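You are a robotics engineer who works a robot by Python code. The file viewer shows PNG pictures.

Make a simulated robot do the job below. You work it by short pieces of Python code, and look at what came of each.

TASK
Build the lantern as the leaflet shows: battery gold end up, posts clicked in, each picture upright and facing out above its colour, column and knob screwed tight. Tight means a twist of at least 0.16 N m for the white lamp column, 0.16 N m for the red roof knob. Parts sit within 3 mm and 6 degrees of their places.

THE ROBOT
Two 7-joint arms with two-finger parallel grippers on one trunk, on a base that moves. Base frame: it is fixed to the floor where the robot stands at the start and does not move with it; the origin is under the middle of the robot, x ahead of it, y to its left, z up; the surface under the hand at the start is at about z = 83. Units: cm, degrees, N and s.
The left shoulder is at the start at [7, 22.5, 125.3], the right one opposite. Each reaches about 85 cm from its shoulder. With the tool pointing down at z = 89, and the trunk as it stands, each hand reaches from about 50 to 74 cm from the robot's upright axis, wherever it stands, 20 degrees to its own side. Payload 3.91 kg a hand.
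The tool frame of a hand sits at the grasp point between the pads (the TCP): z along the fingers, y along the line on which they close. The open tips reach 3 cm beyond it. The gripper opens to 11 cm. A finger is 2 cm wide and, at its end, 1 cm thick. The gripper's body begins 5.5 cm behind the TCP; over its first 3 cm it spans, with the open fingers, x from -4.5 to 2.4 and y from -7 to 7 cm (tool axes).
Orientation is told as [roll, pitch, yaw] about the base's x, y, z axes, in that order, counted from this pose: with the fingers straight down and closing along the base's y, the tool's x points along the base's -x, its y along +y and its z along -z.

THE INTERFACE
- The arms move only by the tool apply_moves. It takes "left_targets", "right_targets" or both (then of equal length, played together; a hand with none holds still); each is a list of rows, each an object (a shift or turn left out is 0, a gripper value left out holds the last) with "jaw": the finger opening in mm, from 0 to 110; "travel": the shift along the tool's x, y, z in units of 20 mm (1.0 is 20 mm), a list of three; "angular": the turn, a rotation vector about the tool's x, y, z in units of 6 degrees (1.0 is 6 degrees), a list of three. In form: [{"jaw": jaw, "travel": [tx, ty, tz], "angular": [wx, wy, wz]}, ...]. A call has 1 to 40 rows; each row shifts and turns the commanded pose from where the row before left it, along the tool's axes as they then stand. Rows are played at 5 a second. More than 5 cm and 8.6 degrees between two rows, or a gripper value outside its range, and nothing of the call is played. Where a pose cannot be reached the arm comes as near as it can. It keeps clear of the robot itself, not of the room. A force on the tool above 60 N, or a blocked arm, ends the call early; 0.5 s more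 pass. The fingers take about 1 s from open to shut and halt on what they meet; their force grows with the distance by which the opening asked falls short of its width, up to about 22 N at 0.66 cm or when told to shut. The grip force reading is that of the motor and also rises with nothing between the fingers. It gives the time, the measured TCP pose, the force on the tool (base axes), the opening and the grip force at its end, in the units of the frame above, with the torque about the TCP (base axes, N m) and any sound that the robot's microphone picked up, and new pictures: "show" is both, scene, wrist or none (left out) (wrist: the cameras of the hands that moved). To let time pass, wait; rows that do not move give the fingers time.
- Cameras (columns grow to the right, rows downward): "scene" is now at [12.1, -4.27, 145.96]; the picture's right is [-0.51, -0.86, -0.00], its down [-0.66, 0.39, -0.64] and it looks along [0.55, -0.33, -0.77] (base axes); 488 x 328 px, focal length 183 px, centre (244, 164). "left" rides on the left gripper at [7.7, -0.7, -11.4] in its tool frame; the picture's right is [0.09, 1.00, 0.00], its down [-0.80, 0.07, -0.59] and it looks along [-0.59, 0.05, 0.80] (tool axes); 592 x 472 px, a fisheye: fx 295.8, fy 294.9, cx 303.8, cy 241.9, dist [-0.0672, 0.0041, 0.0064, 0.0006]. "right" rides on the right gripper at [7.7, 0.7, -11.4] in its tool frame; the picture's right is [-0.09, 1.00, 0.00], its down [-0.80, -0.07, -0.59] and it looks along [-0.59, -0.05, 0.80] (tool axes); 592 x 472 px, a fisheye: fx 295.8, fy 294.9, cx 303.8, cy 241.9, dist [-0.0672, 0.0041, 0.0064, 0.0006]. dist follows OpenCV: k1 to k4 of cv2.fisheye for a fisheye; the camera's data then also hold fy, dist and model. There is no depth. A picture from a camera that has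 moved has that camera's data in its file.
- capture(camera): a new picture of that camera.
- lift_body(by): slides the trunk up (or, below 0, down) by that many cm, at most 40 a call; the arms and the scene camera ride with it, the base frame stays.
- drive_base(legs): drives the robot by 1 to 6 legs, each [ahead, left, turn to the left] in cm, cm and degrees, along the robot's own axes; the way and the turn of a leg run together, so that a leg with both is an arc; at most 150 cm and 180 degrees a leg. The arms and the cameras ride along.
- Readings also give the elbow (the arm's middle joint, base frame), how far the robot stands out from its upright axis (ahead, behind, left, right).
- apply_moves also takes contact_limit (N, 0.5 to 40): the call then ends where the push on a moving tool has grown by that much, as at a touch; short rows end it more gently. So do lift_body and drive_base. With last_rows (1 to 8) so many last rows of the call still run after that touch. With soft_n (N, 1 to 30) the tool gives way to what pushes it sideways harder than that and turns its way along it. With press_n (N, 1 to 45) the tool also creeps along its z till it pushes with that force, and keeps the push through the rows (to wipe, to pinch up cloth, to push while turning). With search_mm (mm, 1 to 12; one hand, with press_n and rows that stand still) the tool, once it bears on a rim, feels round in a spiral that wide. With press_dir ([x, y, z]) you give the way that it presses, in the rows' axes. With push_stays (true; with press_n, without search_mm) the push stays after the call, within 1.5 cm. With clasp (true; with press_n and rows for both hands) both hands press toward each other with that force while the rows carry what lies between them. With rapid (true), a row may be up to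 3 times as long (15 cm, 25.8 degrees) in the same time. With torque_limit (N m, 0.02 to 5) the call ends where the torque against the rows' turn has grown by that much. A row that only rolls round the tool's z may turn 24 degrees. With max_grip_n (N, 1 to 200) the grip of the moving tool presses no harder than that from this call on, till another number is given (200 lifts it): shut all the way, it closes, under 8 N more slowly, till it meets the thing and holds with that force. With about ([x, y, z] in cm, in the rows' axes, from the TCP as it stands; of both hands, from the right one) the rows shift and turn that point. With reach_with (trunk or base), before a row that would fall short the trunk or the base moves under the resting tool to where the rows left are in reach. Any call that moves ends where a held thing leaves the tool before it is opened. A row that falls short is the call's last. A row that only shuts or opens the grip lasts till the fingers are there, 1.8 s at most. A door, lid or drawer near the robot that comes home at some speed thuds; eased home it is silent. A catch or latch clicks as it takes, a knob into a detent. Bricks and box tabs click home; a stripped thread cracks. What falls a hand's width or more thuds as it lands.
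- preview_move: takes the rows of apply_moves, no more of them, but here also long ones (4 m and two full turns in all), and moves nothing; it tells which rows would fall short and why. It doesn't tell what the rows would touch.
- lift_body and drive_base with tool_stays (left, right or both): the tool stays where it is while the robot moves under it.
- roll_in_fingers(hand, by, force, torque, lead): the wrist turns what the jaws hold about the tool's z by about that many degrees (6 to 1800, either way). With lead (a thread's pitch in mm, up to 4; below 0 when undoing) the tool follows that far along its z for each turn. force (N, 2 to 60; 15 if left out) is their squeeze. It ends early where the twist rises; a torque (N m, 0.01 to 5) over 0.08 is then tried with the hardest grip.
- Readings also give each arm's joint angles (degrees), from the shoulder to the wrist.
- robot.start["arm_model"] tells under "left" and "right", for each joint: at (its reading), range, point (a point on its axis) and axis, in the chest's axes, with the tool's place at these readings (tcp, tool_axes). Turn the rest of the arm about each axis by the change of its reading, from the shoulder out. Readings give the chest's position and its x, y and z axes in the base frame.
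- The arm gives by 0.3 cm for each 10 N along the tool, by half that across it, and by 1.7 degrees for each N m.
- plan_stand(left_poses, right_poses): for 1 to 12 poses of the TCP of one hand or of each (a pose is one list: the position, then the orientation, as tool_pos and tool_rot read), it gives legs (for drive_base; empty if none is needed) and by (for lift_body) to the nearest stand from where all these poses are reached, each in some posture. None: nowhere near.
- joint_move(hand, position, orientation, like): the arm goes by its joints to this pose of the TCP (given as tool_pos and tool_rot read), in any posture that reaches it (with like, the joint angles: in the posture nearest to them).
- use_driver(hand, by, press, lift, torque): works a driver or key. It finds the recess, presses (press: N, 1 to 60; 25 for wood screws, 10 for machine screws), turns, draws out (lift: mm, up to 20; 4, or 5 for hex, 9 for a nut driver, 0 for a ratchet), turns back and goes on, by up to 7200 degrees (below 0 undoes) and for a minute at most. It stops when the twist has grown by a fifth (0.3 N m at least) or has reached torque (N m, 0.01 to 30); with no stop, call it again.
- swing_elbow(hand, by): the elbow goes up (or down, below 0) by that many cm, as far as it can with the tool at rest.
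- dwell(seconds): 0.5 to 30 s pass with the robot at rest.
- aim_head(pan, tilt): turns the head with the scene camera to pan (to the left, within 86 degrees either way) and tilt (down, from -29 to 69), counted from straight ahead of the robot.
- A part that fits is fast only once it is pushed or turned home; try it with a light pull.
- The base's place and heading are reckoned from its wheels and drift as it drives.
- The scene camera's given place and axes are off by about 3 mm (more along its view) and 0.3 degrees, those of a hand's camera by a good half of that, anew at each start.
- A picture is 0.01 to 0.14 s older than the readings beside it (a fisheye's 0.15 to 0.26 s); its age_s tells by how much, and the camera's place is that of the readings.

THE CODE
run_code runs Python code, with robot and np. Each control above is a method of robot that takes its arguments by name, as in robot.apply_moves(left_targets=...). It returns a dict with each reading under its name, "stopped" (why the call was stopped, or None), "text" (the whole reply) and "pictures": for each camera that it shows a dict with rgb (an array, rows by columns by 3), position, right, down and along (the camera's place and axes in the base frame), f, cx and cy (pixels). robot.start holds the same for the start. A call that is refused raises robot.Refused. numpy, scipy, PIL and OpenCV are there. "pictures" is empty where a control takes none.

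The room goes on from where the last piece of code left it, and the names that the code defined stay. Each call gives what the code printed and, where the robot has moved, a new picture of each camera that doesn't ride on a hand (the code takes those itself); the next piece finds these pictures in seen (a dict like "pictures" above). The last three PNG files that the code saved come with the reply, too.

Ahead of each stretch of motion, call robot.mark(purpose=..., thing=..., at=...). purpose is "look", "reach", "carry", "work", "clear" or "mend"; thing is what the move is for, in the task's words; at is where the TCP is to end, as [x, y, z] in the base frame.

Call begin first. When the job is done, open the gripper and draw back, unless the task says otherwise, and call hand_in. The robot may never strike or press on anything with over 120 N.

Request:
begin()

```text
The code runs in /workdir/runs/start0.
clock: 0.0
left_tool_pos: [43.83, -6.81, 118.86]
left_tool_rot: [0.1, 0.2, 0.0]
left_wrist_force: [0.2, 0.1, 0.6]
left_moment: [0.01, -0.01, 0.02]
left_finger_gap: 10.98
left_gripper_force: 0.0
left_joint angles: [147.9, -4.8, -123.2, 89.3, -50.0, 58.0, -172.0]
left_elbow: [23.65, 18.64, 149.9]
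right_tool_pos: [38.26, -43.36, 109.65]
right_tool_rot: [0.0, 0.0, -0.1]
right_wrist_force: [0.1, 0.1, 0.0]
right_moment: [0.0, 0.0, -0.01]
right_finger_gap: 11.0
right_gripper_force: 0.0
right_joint angles: [-1.9, 119.3, 2.4, 112.8, -77.9, 26.8, 116.8]
right_elbow: [9.19, -48.49, 139.85]
trunk travel left (down, up): [-74.8, 19.2]
robot x, y, heading: [-0.24, -0.13, -0.1]
stands out: [48.4, 26.5, 28.3, 56.7]
chest position: [0.43, -0.35, 125.28]
chest axes: [[1.0, 0.0, -0.0032], [0.0, 1.0, 0.0023], [0.0032, -0.0023, 1.0]]
head pan, tilt: [-30.7, 49.9]
at 0 s; pictures: scene
```

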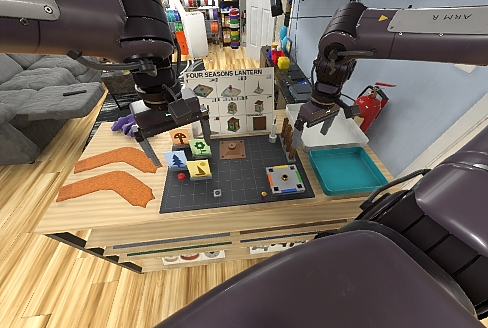

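```python
from PIL import Image
import json
print(robot.start.keys())
print(robot.start['arm_model'])
def save(p,name,scale=1,box=None):
    im=Image.fromarray(p['rgb'])
    if box: im=im.crop(box)
    im=im.resize((int(im.width*scale),int(im.height*scale)),Image.LANCZOS)
    im.save(name)
P={}
for c in ['scene','left','right']:
    r=robot.capture(camera=c)
    P[c]=r['pictures'][c]
    print(c,{k:v for k,v in P[c].items() if k!='rgb'})
save(P['scene'],'s.png',5,(140,50,360,230))
save(P['left'],'l.png',2)
save(P['right'],'r.png',2)
```

```text
dict_keys(['stopped', 'text', 'clock', 'left_tool_pos', 'left_tool_rot', 'left_wrist_force', 'left_moment', 'left_finger_gap', 'left_gripper_force', 'left_joint angles', 'left_elbow', 'right_tool_pos', 'right_tool_rot', 'right_wrist_force', 'right_moment', 'right_finger_gap', 'right_gripper_force', 'right_joint angles', 'right_elbow', 'trunk travel left (down, up)', 'robot x, y, heading', 'stands out', 'chest position', 'chest axes', 'head pan, tilt', 'pictures', 'arm_model'])
{'left': {'at': [147.95, -4.82, -123.24, 89.27, -49.95, 57.99, -171.96], 'range': [[-66.0, 170.0], [-23.0, 147.0], [-147.0, 147.0], [2.0, 144.0], [-84.0, 84.0], [-115.0, 115.0], [-172.0, 172.0]], 'point': [[6.59, 15.79, 0.0], [6.6, 22.79, -0.01], [11.33, 22.05, 7.61], [23.24, 18.65, 24.69], [36.68, -5.29, 16.8], [42.99, -6.19, 12.86], [43.02, -6.21, 7.36]], 'axis': [[0.0, -1.0, 0.0023], [-0.8493, 0.0012, 0.528], [-0.5261, 0.0821, -0.8464], [0.7346, 0.5453, -0.4037], [-0.5206, 0.0715, -0.8508], [0.1396, 0.9902, -0.0023], [-0.005, 0.003, 1.0]], 'slides': [False, False, False, False, False, False, False], 'tcp': [43.09, -6.25, -6.14], 'tool_axes': [[-1.0, -0.0002, -0.005], [-0.0002, 1.0, -0.003], [0.005, -0.003, -1.0]]}, 'right': {'at': [-1.87, 119.3, 2.37, 112.77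, -77.88, 26.77, 116.8], 'range': [[-66.0, 170.0], [-23.0, 147.0], [-147.0, 147.0], [2.0, 144.0], [-84.0, 84.0], [-115.0, 115.0], [-172.0, 172.0]], 'point': [[6.59, -15.21, 0.08], [6.59, -22.21, 0.09], [6.72, -30.05, 4.51], [9.03, -48.3, 14.84], [35.94, -39.75, 10.51], [37.5, -42.79, 3.83], [37.53, -42.81, -1.67]], 'axis': [[0.0, -1.0, 0.0023], [-0.9996, 0.0001, 0.0294], [0.0144, -0.871, 0.4912], [-0.0158, 0.4909, 0.871], [0.4002, -0.7952, 0.4555], [0.8925, 0.451, 0.0031], [0.0054, -0.0037, -1.0]], 'slides': [False, False, False, False, False, False, False], 'tcp': [37.6, -42.86, -15.17], 'tool_axes': [[-1.0, -0.0002, -0.0054], [-0.0001, 1.0, -0.0037], [0.0054, -0.0037, -1.0]]}}
scene {'position': array([ 12.1 ,  -4.27, 145.96]), 'right': array([-5.102e-01, -8.600e-01, -3.000e-04]), 'down': array([-0.6599,  0.3917, -0.6411]), 'along': array([ 0.5515, -0.3269, -0.7674]), 'f': 182.9, 'cx': 244.0, 'cy': 164.0, 'age_s': 0.098}
left {'position': array([ 36.22,  -7.44, 130.37]), 'right': array([-0.0874,  0.9962,  0.001 ]), 'down': array([0.8014, 0.0698, 0.5941]), 'along': array([ 0.5917,  0.0527, -0.8045]), 'f': 295.8, 'cx': 303.8, 'cy': 241.9, 'fy': 294.9, 'dist': array([-0.0672,  0.0041,  0.0064,  0.0006]), 'model': 'fisheye', 'age_s': 0.196}
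right {'position': array([ 30.66, -42.64, 121.12]), 'right': array([8.820e-02, 9.961e-01, 9.000e-04]), 'down': array([ 0.8021, -0.0716,  0.5929]), 'along': array([ 0.5907, -0.0516, -0.8052]), 'f': 295.8, 'cx': 303.8, 'cy': 241.9, 'fy': 294.9, 'dist': array([-0.0672,  0.0041,  0.0064,  0.0006]), 'model': 'fisheye', 'age_s': 0.207}
at 0 s; pictures: s.png, l.png, r.png
```

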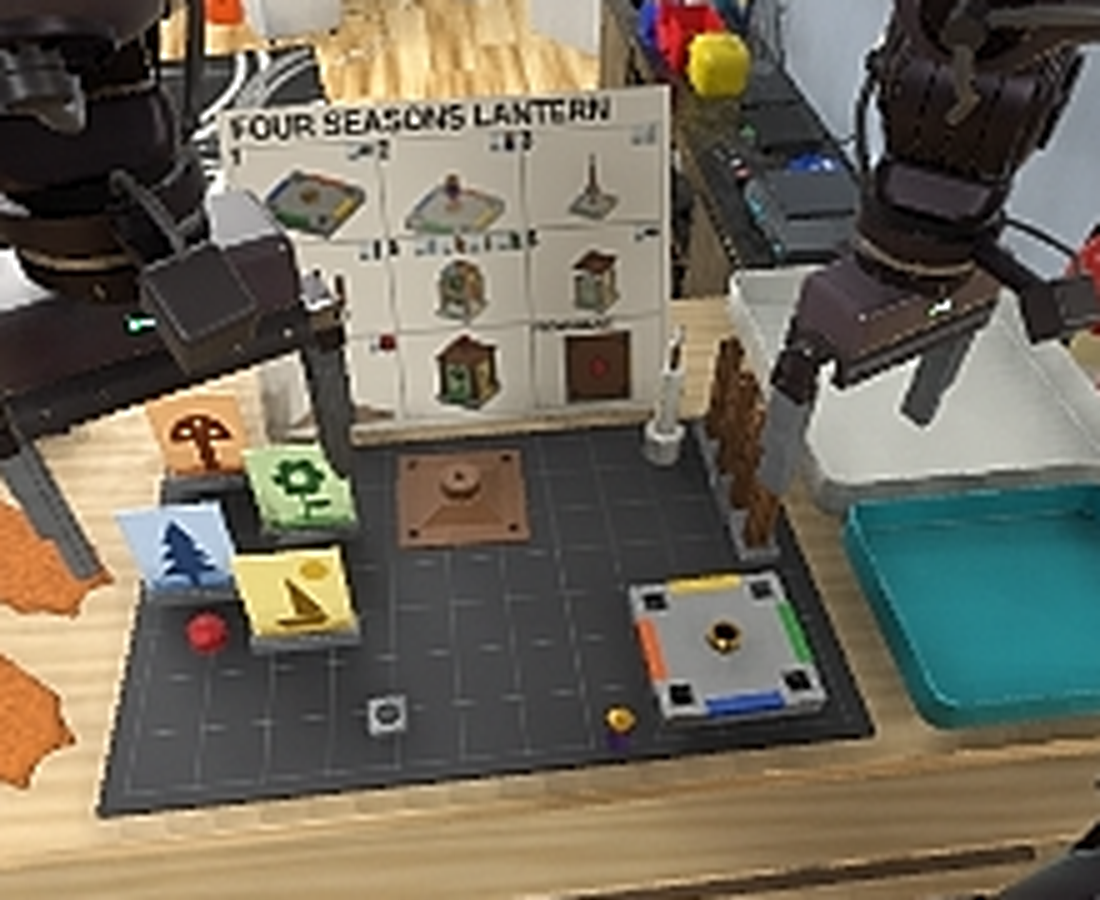

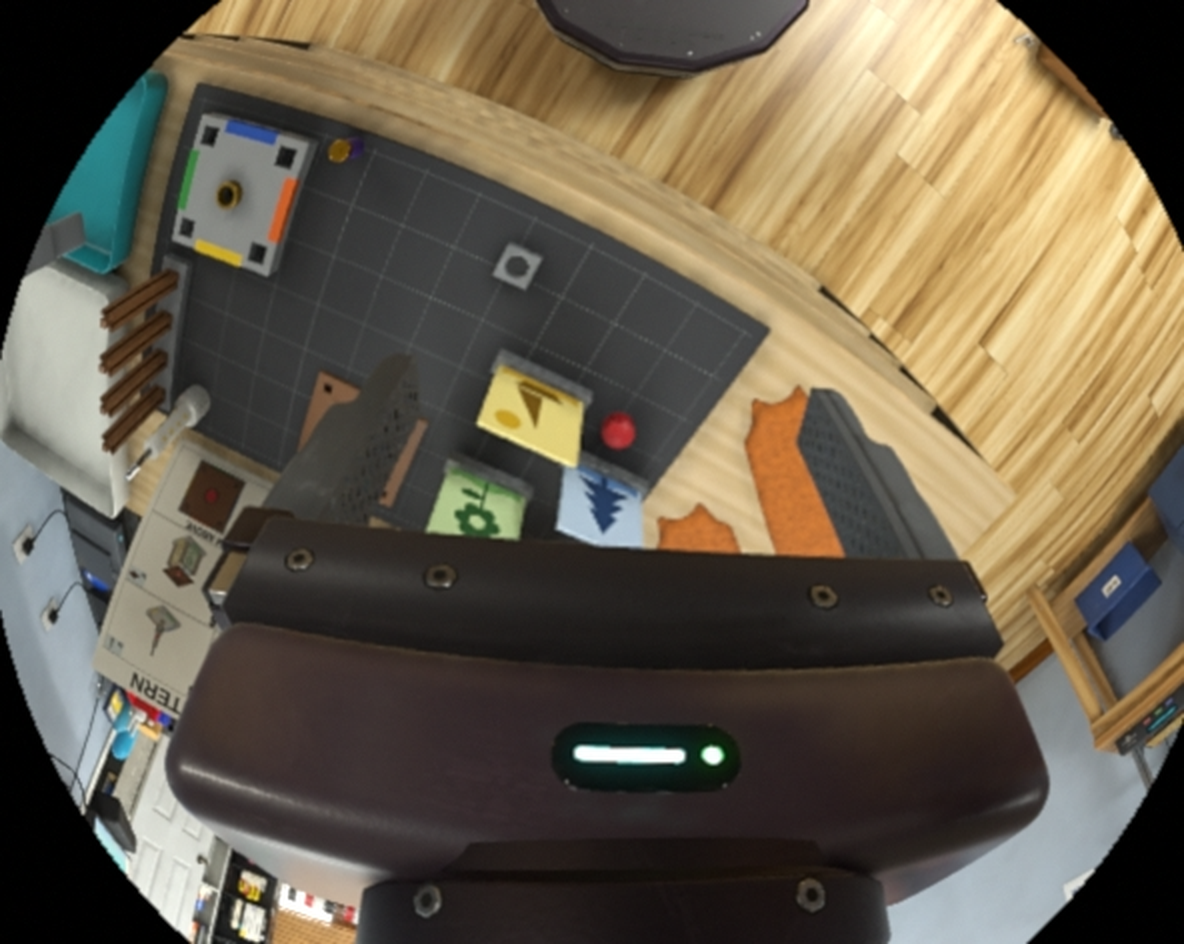

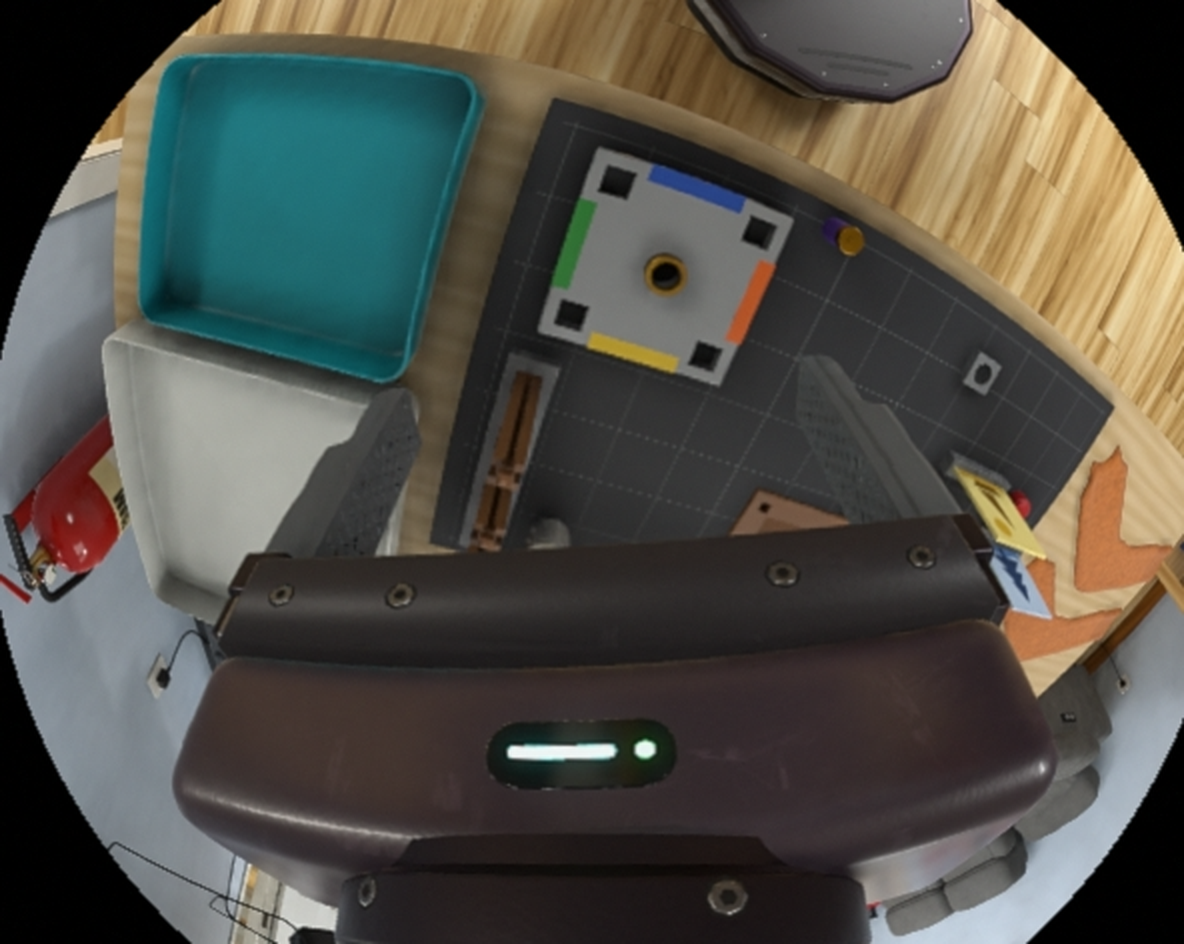

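```python
import cv2
from scipy.spatial.transform import Rotation as Rot
from PIL import ImageDraw
def proj(p,X):
    X=np.asarray(X,float); d=X-p['position']
    x=d@p['right']; y=d@p['down']; z=d@p['along']
    if p.get('model')=='fisheye':
        r=np.hypot(x,y)+1e-12; th=np.arctan2(r,z); k=p['dist']
        td=th*(1+k[0]*th**2+k[1]*th**4+k[2]*th**6+k[3]*th**8)
        return np.stack([p['cx']+p['f']*td*x/r,p['cy']+p['fy']*td*y/r],-1)
    return np.stack([p['cx']+p['f']*x/z,p['cy']+p['f']*y/z],-1)
def ray(p,uv):
    u,v=uv
    if p.get('model')=='fisheye':
        a=(u-p['cx'])/p['f']; b=(v-p['cy'])/p['fy']; td=np.hypot(a,b)+1e-12; th=td;k=p['dist']
        for i in range(20):
            th=td/(1+k[0]*th**2+k[1]*th**4+k[2]*th**6+k[3]*th**8)
        d=np.sin(th)*(a/td*p['right']+b/td*p['down'])+np.cos(th)*p['along']
    else:
        d=(u-p['cx'])/p['f']*p['right']+(v-p['cy'])/p['f']*p['down']+p['along']
    return d/np.linalg.norm(d)
def onz(p,uv,z):
    d=ray(p,uv); return p['position']+d*(z-p['position'][2])/d[2]
def tri(obs):
    A=np.zeros((3,3));b=np.zeros(3)
    for p,uv in obs:
        d=ray(p,uv);M=np.eye(3)-np.outer(d,d);A+=M;b+=M@p['position']
    X=np.linalg.solve(A,b)
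    return X,[np.round(proj(p,X)-np.array(uv),1) for p,uv in obs]
def plane_view(p,O,U,V,w,h,s):
    ii,jj=np.meshgrid(np.arange(int(w*s)),np.arange(int(h*s)))
    X=np.asarray(O,float)+ii[...,None]/s*np.asarray(U,float)+jj[...,None]/s*np.asarray(V,float)
    uv=proj(p,X).astype(np.float32)
    return cv2.remap(p['rgb'],uv[...,0],uv[...,1],cv2.INTER_CUBIC)
def top(p,z,x0,x1,y0,y1,s,name,step=5):
    a=plane_view(p,[x1,y1,z],[0,-1,0],[-1,0,0],y1-y0,x1-x0,s)
    im=Image.fromarray(a);d=ImageDraw.Draw(im)
    for x in np.arange(np.ceil(x0/step)*step,x1,step):
        d.text((0,(x1-x)*s),'%g'%x,fill=(255,255,0))
        for y in np.arange(np.ceil(y0/step)*step,y1,step):
            u,v=(y1-y)*s,(x1-x)*s
            d.line([u-3,v,u+3,v],fill=(255,0,255));d.line([u,v-3,u,v+3],fill=(255,0,255))
    for y in np.arange(np.ceil(y0/step)*step,y1,step): d.text(((y1-y)*s,0),'%g'%y,fill=(255,255,0))
    im.save(name)
np.set_printoptions(precision=2,suppress=True)
P0=dict(P)
S,L,R=P['scene'],P['left'],P['right']
print('brass',tri([(L,(114.5,97)),(R,(332.5,137.3)),(S,(140+724/5,50+632/5))]))
print('batt top',tri([(L,(169.5,75.5)),(R,(425,120)),(S,(140+621/5,50+717/5))]))
print('nut',tri([(L,(258.5,133)),(R,(491.5,187)),(S,(140+387/5,50+713/5))]))
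print('mat corner',tri([(L,(99,42)),(R,(277,49.5)),(S,(140+875/5,50+735/5))]))
print('mat corner',tri([(L,(385,164)),(R,(557,203.5)),(S,(140+98/5,50+817/5))]))
top(L,83.3,20,85,-65,15,14,'l.png');top(R,83.3,20,85,-65,15,14,'r.png');top(S,83.3,20,85,-65,15,14,'s.png')
```

```text
brass (array([ 40.77, -40.01,  86.33]), [array([-2. ,  1.1]), array([ 0.1, -0. ]), array([-0.5,  0.9])])
batt top (array([ 38.4 , -28.25,  86.88]), [array([-2.2,  0.6]), array([ 0. , -0.1]), array([-0.7,  0.7])])
nut (array([ 49.05, -13.88,  84.6 ]), [array([-2.2,  0.4]), array([ 0.1, -0.6]), array([-0.8,  0.4])])
mat corner (array([ 28.79, -45.83,  83.26]), [array([-1. ,  0.3]), array([-0.8, -0.6]), array([-0.7,  0.3])])
mat corner (array([52.8 ,  7.77, 83.45]), [array([-2.4,  0.1]), array([ 0.4, -1.3]), array([-1.2, -0.1])])
at 0 s; pictures: l.png, r.png, s.png
```

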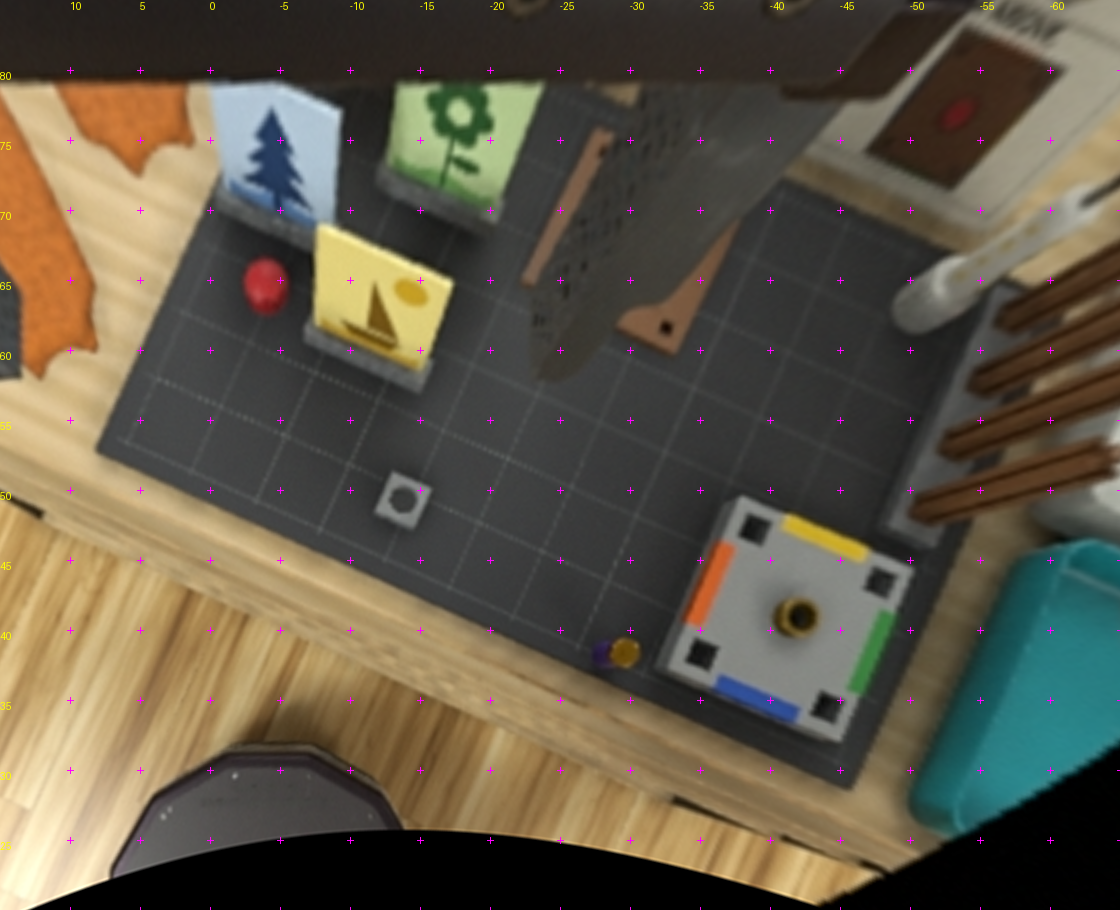

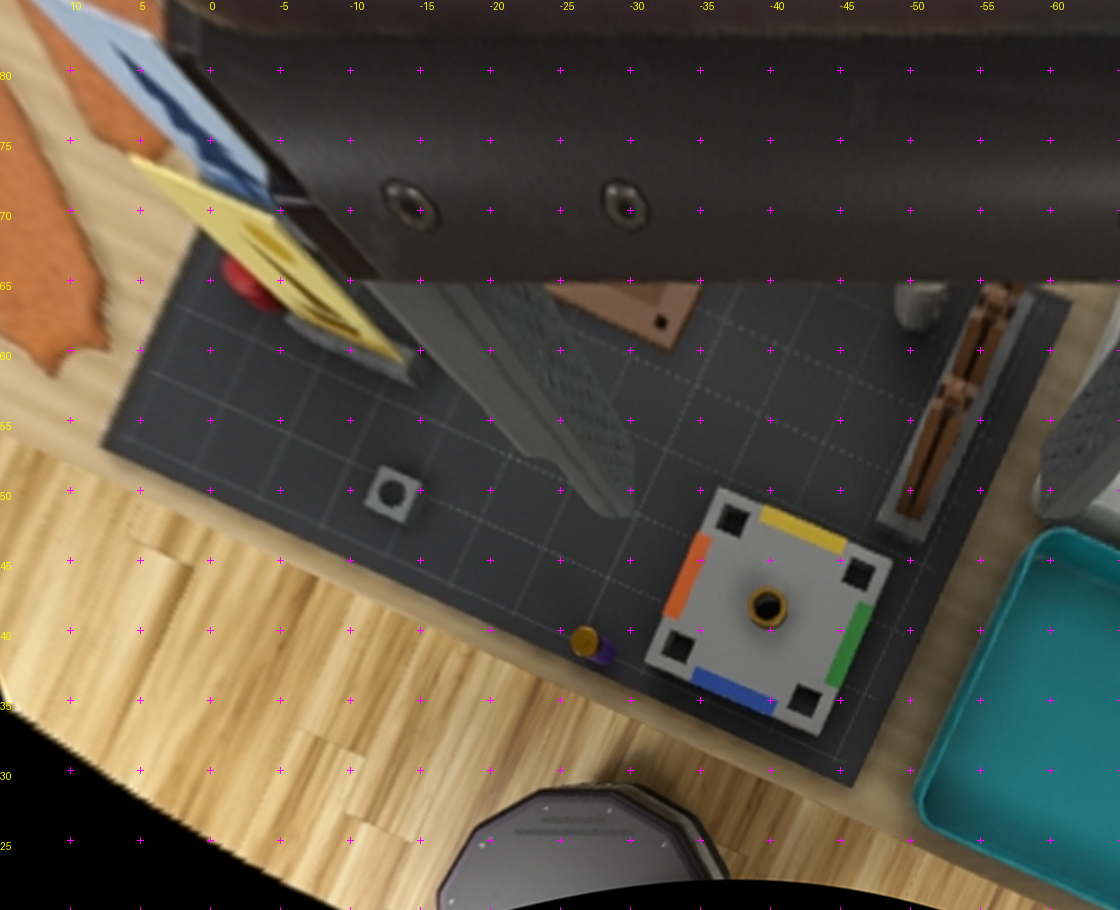

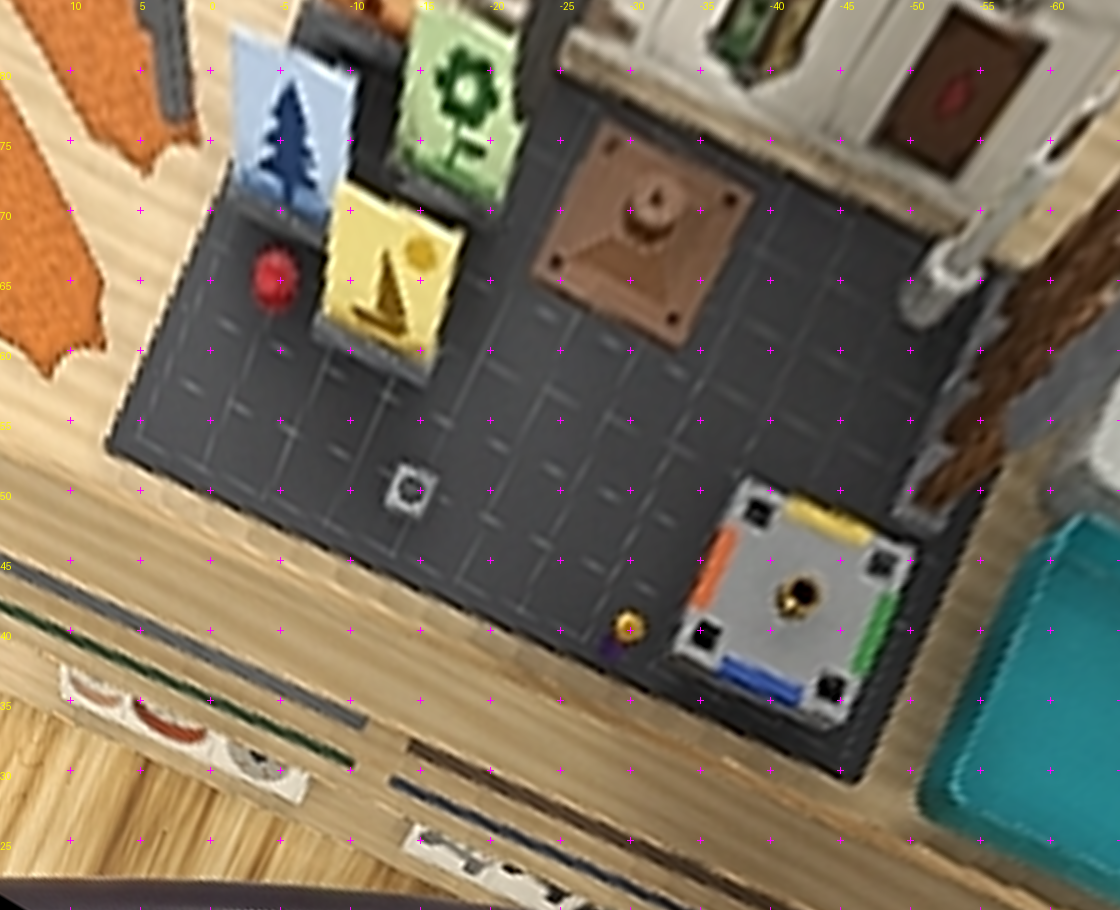

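```python
def look(p,X,half,name=None,px=900,up=(0,0,1)):
    X=np.asarray(X,float);a=X-p['position'];a/=np.linalg.norm(a)
    u=np.cross(a,np.asarray(up,float));u/=np.linalg.norm(u);v=np.cross(a,u)
    s=px/(2*half);O=X-half*u-half*v
    im=plane_view(p,O,u,v,2*half,2*half,s)
    if name: Image.fromarray(im).save(name)
    f=lambda i,j:(p,tuple(proj(p,O+i/s*u+j/s*v)))
    f.im=im
    f.to=lambda Y:(lambda d:(lambda Q:np.stack([(Q-O)@u*s,(Q-O)@v*s],-1))(p['position']+d*(((X-p['position'])@a)/(d@a))[...,None]))(np.atleast_2d(np.asarray(Y,float))-p['position'])
    return f
fs=look(S,[77,-36,95],20,'s.png',1100)
fl=look(L,[56,-52,89],14,'l.png',1100)
fr=look(R,[48,-47,87],16,'r.png',1100,up=(1,0,0))
```

```text
at 0 s; pictures: s.png, l.png, r.png
```

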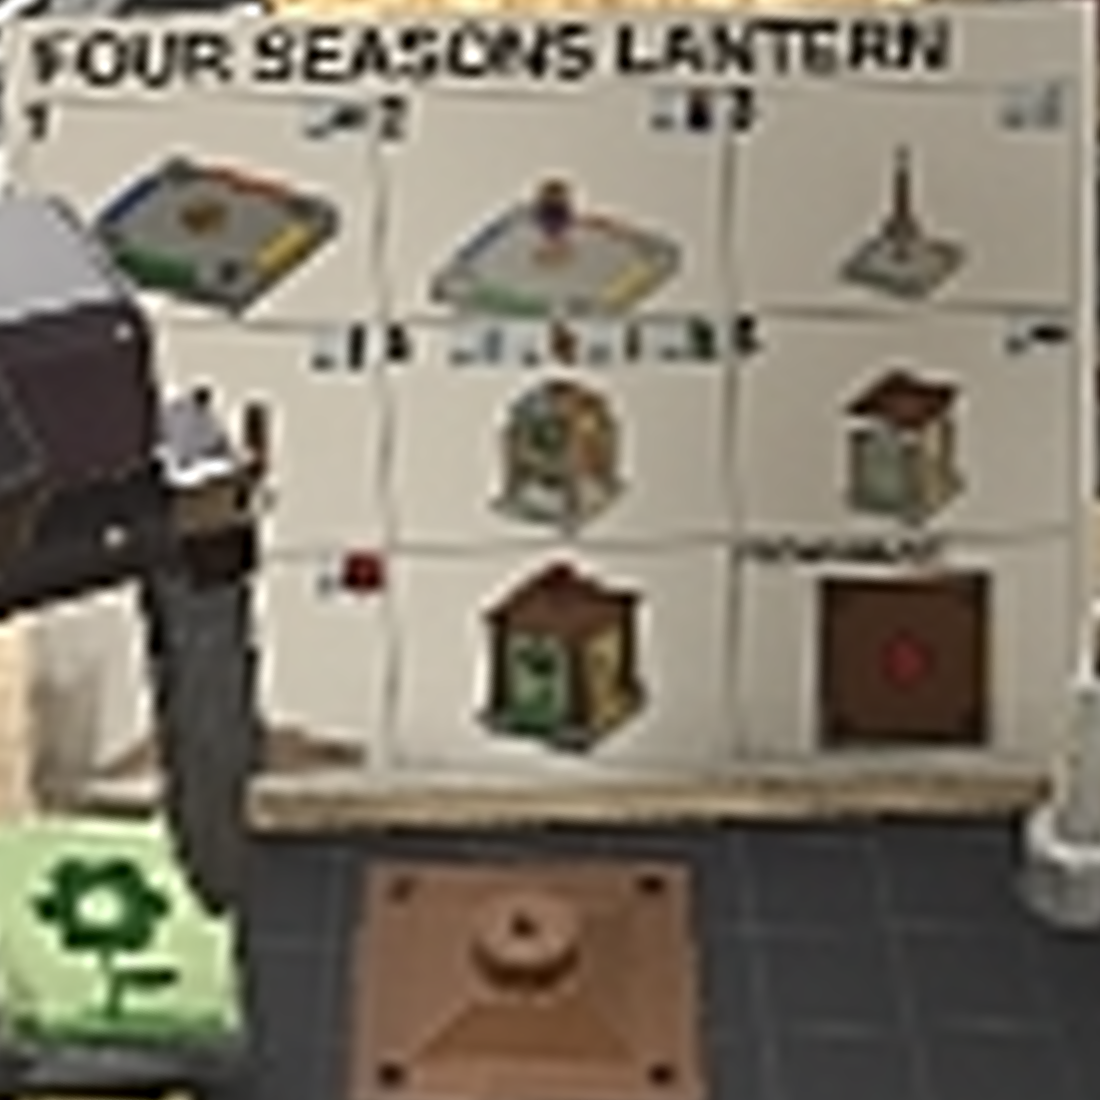

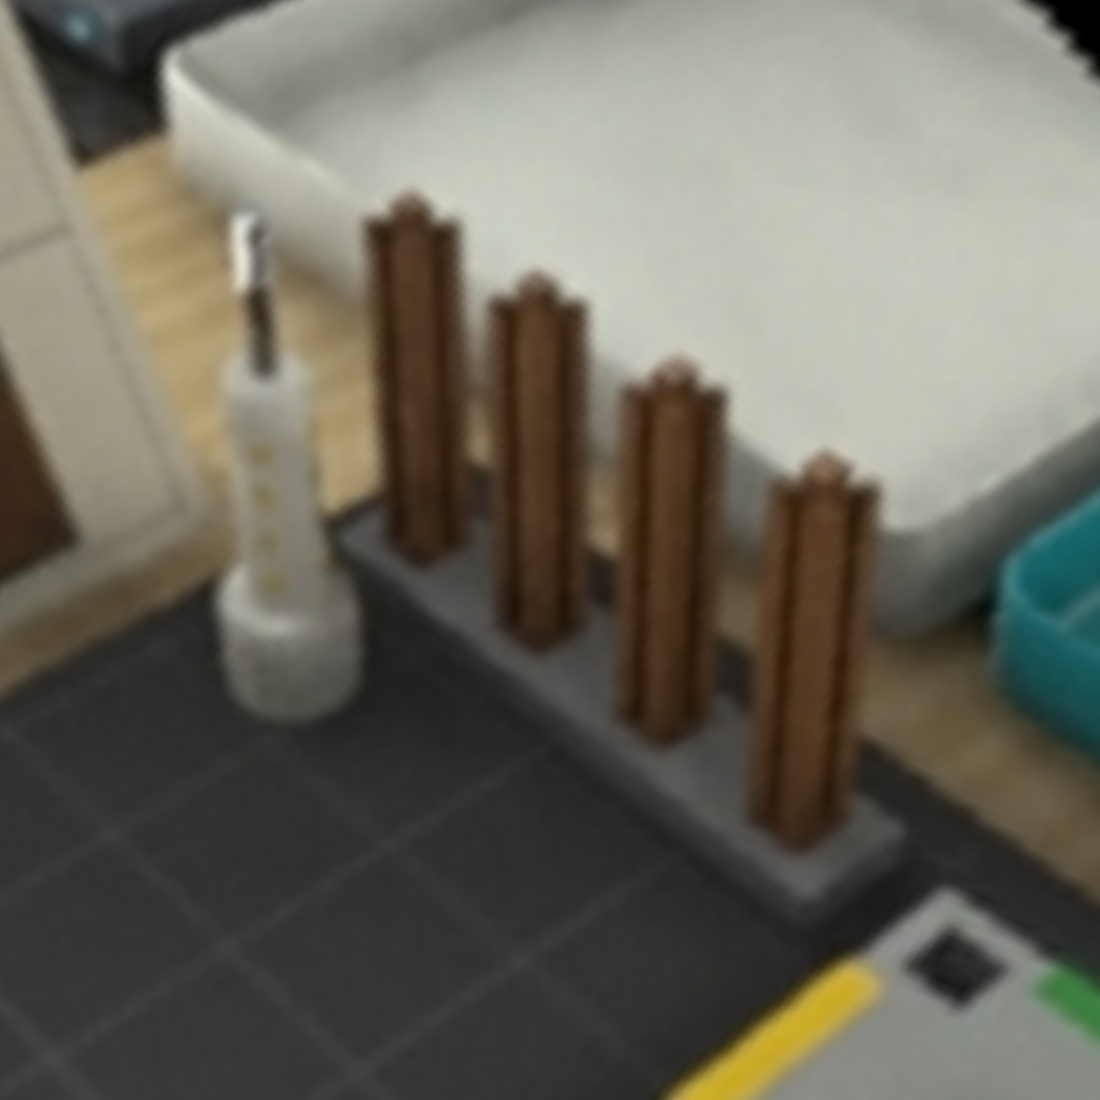

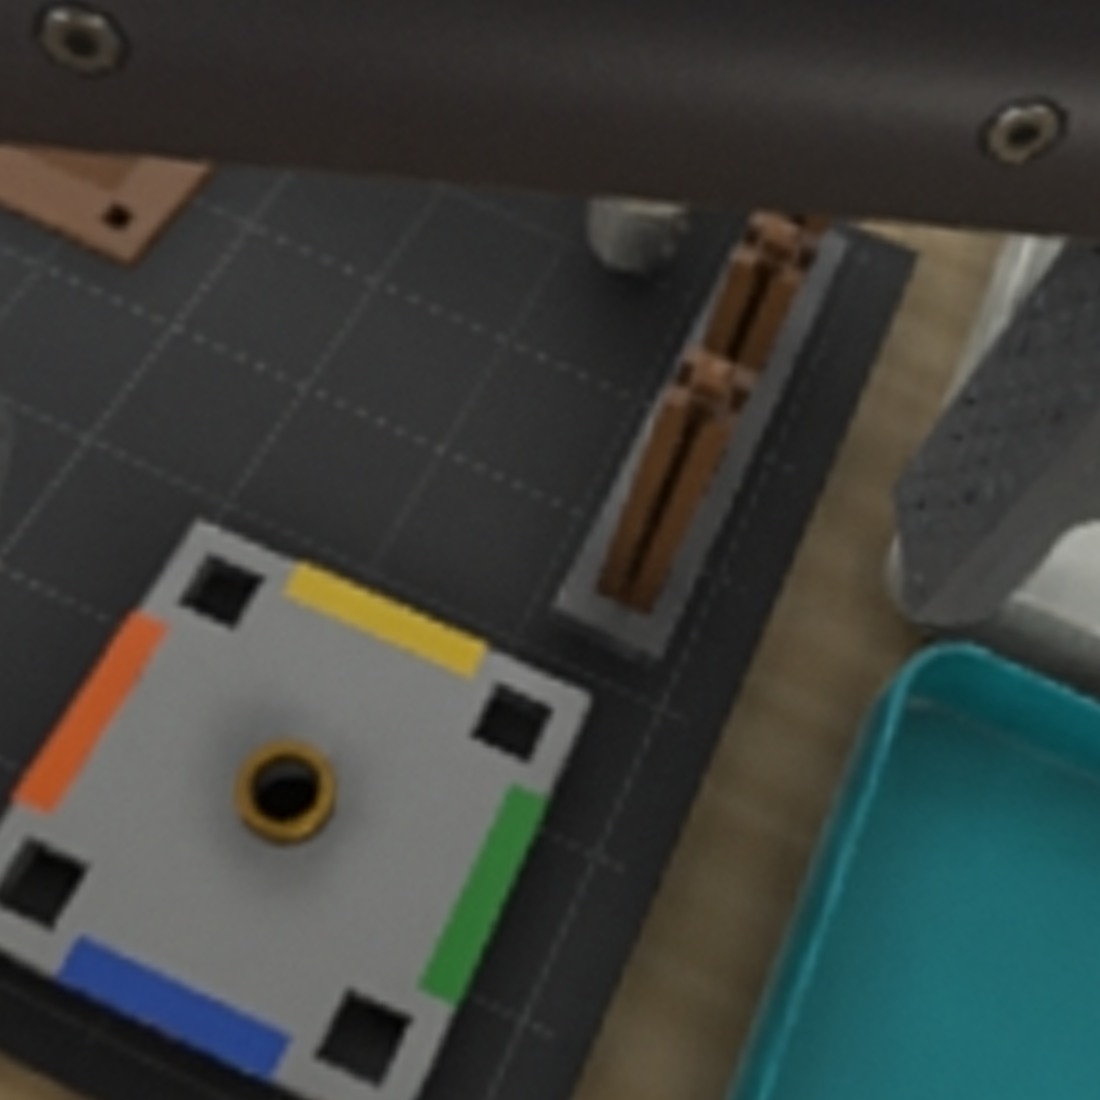

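```python
fl_posts=fl; fr_posts=fr
fs=look(S,[70,-13,88],19,'s.png',1100)
fl=look(L,[66,-10,88],15,'l.png',1100)
fr=look(R,[64,-8,88],15,'r.png',1100)
```

```text
at 0 s; pictures: s.png, l.png, r.png
```

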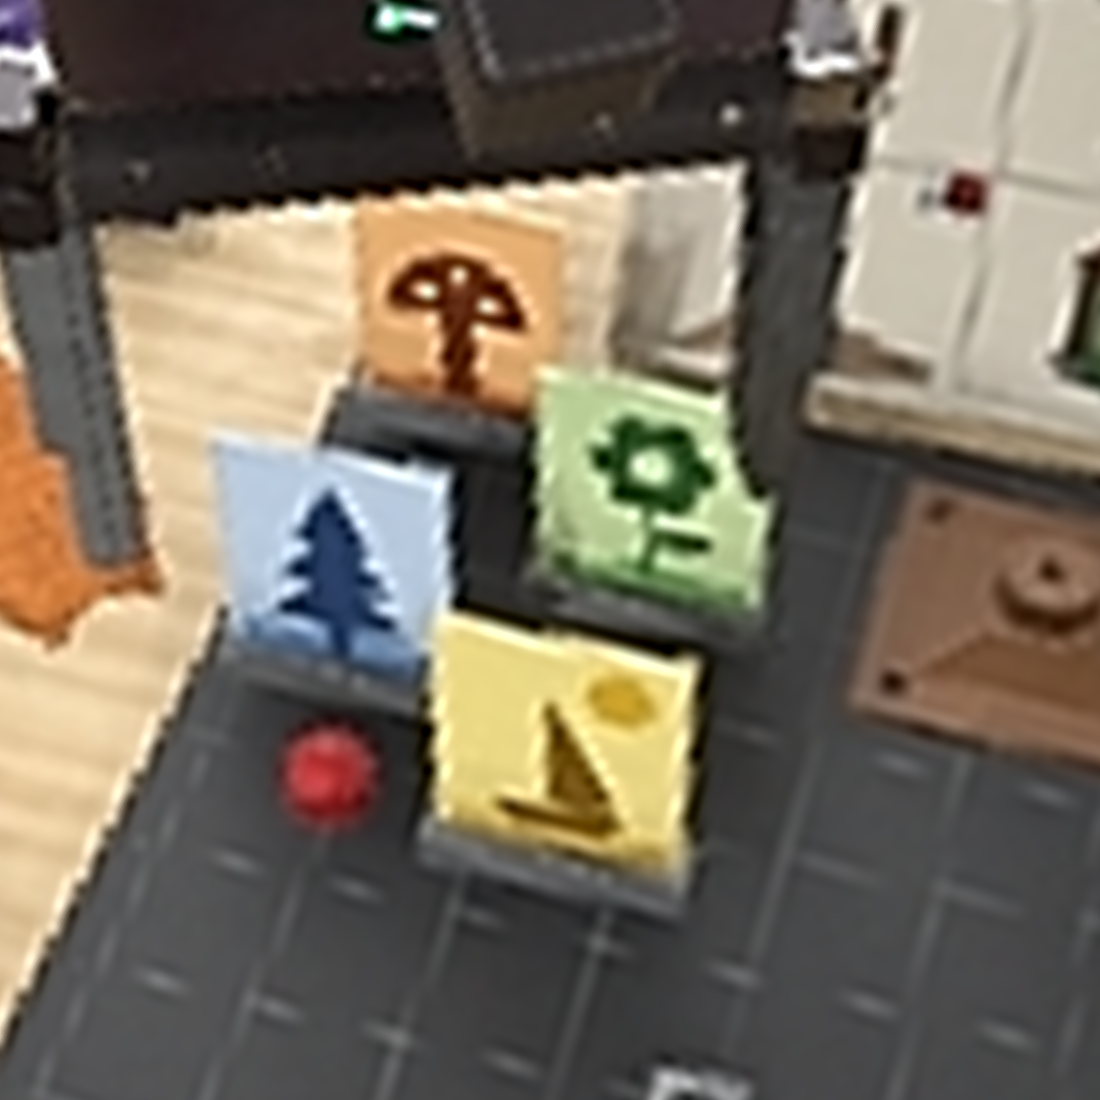

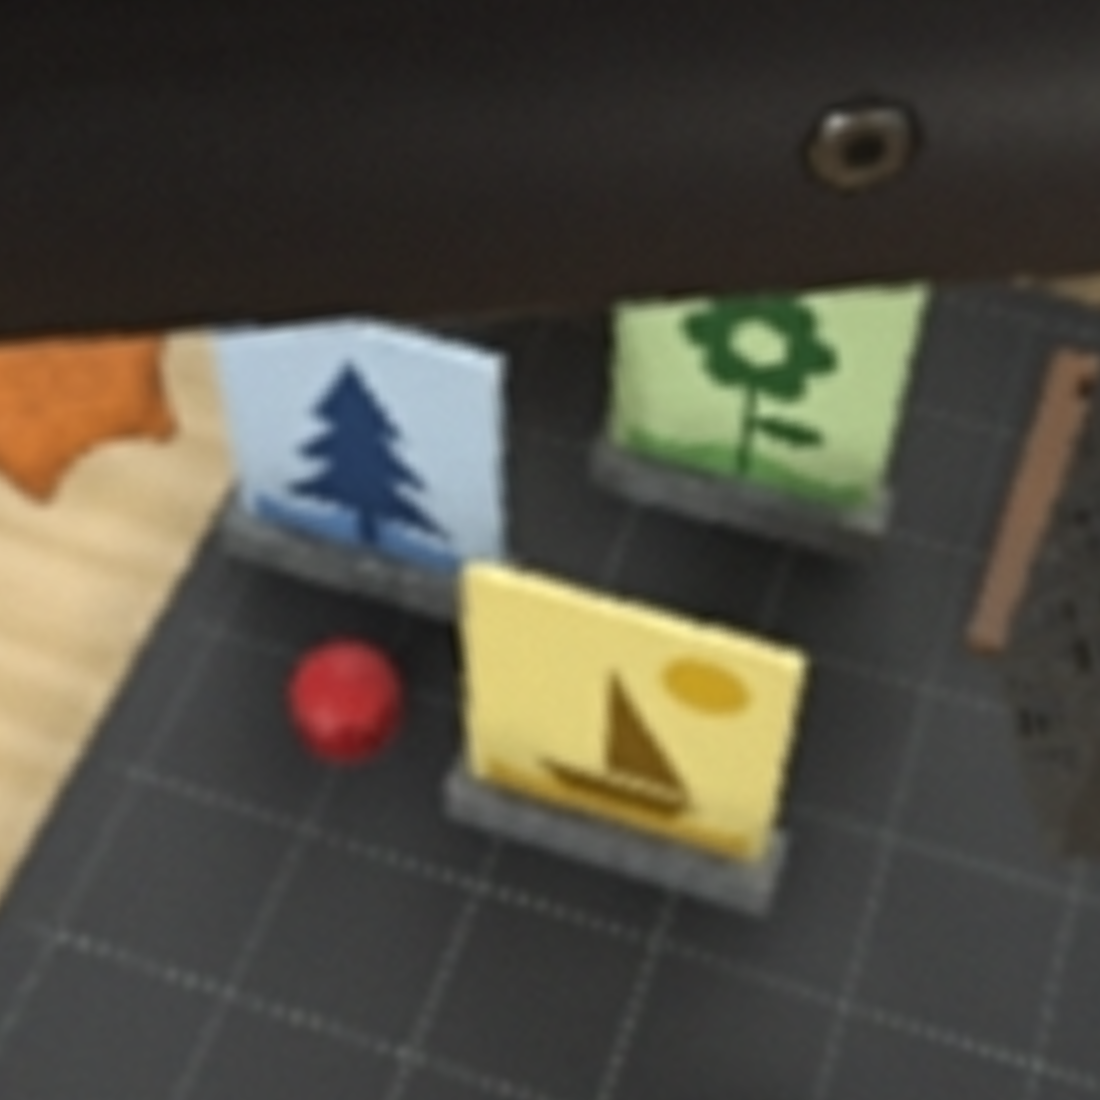

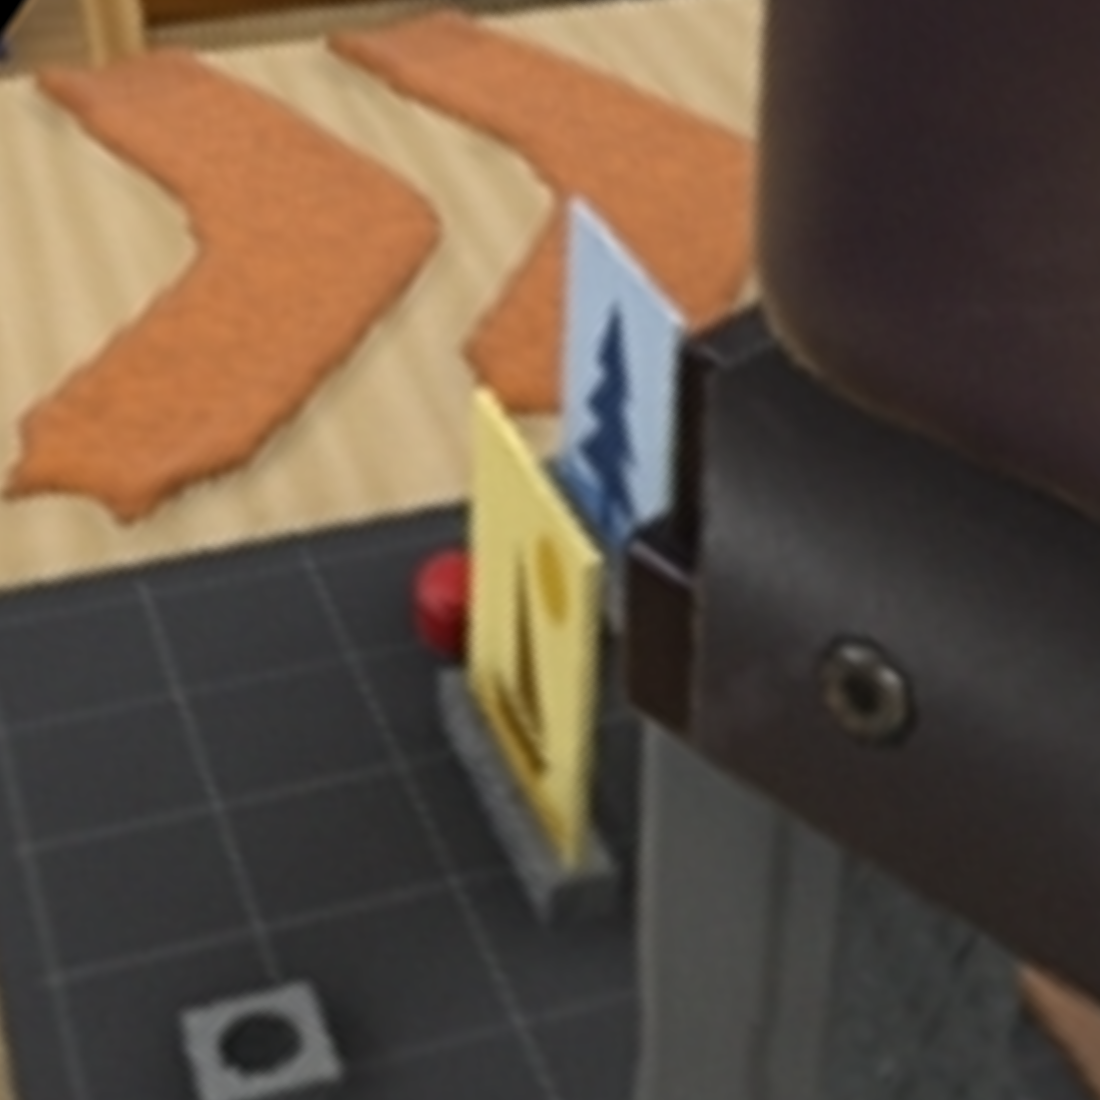

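```python
print('Y tl',tri([(fs(432,615)),fl(463,568),fr(480,390)]))
print('Y tr',tri([(fs(703,660)),fl(806,658),fr(595,558)]))
print('B tl',tri([(fs(210,438)),fr(577,200)]))
print('B tr',tri([(fs(455,470)),fl(504,360),fr(682,327)]))
for n,uv in dict(Gtl=(535,370),Otl=(352,198),Otr=(565,228)).items(): print(n,onz(*fs(*uv),93.0))
print('knob',tri([fs(328,777),fl(345,701),fr(455,605)]))
for uv in [(410,205),(538,283),(677,370),(826,465)]: print('post',[onz(*fl_posts(*uv),z) for z in (94,95,96)])
print(tri([fl_posts(826,465),fr_posts(716,365)]),tri([fl_posts(677,370),fr_posts(778,226)]))
print('col',onz(*fl_posts(295,675),83.3),onz(*fr_posts(632,235),83.3))
AM=robot.start['arm_model']
def fk(hand,q,full=False):
    m=AM[hand];Rm=np.eye(3);t=np.zeros(3);pts=[];axs=[]
    for i in range(7):
        a=np.array(m['axis'][i]);a=a/np.linalg.norm(a);p=np.array(m['point'][i])
        pts.append(Rm@p+t);axs.append(Rm@a)
        Ri=Rot.from_rotvec(a*np.radians(q[i]-m['at'][i])).as_matrix()
        t=Rm@(p-Ri@p)+t;Rm=Rm@Ri
    out=(Rm@np.array(m['tcp'])+t,Rm@np.array(m['tool_axes']).T)
    return out+(np.array(pts),np.array(axs)) if full else out
R0=np.diag([-1.,1,-1])
def RM(rpy): return Rot.from_euler('xyz',rpy,degrees=True).as_matrix()@R0
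def RPY(M): return Rot.from_matrix(M@R0).as_euler('xyz',degrees=True)
from scipy.optimize import least_squares
def ik(hand,p,M,q0,w=0.002):
    rg=np.array(AM[hand]['range']);q0=np.clip(q0,rg[:,0]+.1,rg[:,1]-.1)
    def f(q):
        a,b=fk(hand,q);return np.r_[a-p,20*Rot.from_matrix(b@M.T).as_rotvec(),w*(q-q0)]
    s=least_squares(f,q0,bounds=(rg[:,0],rg[:,1]),max_nfev=60)
    return s.x,np.linalg.norm(s.fun[:6])
print(fk('left',AM['left']['at']))
```

```text
Y tl (array([61.61, -7.89, 94.  ]), [array([-0.6,  0.6]), array([-2.1,  0.7]), array([ 0.3, -0. ])])
Y tr (array([ 58.25, -15.44,  94.31]), [array([-0.7,  0.8]), array([-2.5,  0.5]), array([0.1, 0.4])])
B tl (array([70.85, -1.95, 94.04]), [array([-0.1, -0.2]), array([ 0. , -0.4])])
B tr (array([67.64, -9.29, 94.16]), [array([-0.6,  0.7]), array([-1.9,  0.1]), array([0.1, 0.7])])
Gtl [ 73.73 -13.04  93.  ]
Otl [84.46 -7.75 93.  ]
Otr [ 81.47 -15.28  93.  ]
knob (array([63.78, -4.33, 84.5 ]), [array([-0.5,  0.5]), array([-1.5, -0.2]), array([0.1, 0.7])])
post [array([ 62.79, -58.1 ,  94.  ]), array([ 62.06, -56.71,  95.  ]), array([ 61.33, -55.32,  96.  ])]
post [array([ 58.16, -56.13,  94.  ]), array([ 57.56, -54.79,  95.  ]), array([ 56.96, -53.45,  96.  ])]
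post [array([ 53.52, -54.08,  94.  ]), array([ 53.05, -52.8 ,  95.  ]), array([ 52.57, -51.52,  96.  ])]
post [array([ 48.97, -52.02,  94.  ]), array([ 48.62, -50.79,  95.  ]), array([ 48.27, -49.56,  96.  ])]
(array([ 48.4 , -49.73,  95.98]), [array([-0.3,  0.7]), array([ 0.3, -1.2])]) (array([ 52.64, -51.52,  96.12]), [array([-0.3,  0.6]), array([ 0.3, -1.1])])
col [ 62.95 -50.47  83.3 ] [ 63.14 -50.54  83.3 ]
(array([43.09, -6.25, -6.14]), array([[-1.  , -0.  ,  0.01],
       [-0.  ,  1.  , -0.  ],
       [-0.01, -0.  , -1.  ]]))
at 0 s; pictures: none, as the robot has not moved
```

```python
TY=-24.0
e1=np.array([np.cos(np.radians(TY)),np.sin(np.radians(TY)),0]);e2=np.array([-e1[1],e1[0],0]);ez=np.array([0,0,1.])
B=np.array([40.8,-40.0,0])
def pose(p,z,yaw): return [float(p[0]),float(p[1]),float(z),0,0,float((yaw+180)%360-180)]
for y0 in (66,246):
  lp=[pose((59.9,-11.7),95,y0),pose((69.2,-5.6),95,y0),pose((70.9,-16.6),95,y0),pose((81.5,-11.4),95,y0),pose((81.5,-11.4),100,y0),
    pose(B-4.6*e1,109,y0),pose(B+4.6*e2,109,y0-90),pose(B+4.6*e1,109,y0+180),pose(B-4.6*e2,109,y0+90),pose(B-4.6*e2,96,y0+90),pose((63.8,-4.3),86.6,y0)]
  rp=[pose((38.4,-28.25),88.5,-24),pose(B,89,-24),pose((63.1,-50.5),95,-24),pose((48.4,-49.7),95,-24),pose((61.3,-55.3),95,-24),pose(B-4.6*e1+4.6*e2,96,-24),pose(B-4.6*e1-4.6*e2,110,-24),pose((68,-30.7),88,-24),pose(B,108,-24)]
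  print(robot.plan_stand(left_poses=lp,right_poses=rp))
```

```text
{'stopped': None, 'text': 'legs: None\nby: None', 'legs': None, 'by': None, 'pictures': {}}
{'stopped': None, 'text': 'legs: None\nby: None', 'legs': None, 'by': None, 'pictures': {}}
at 0 s; pictures: scene
```

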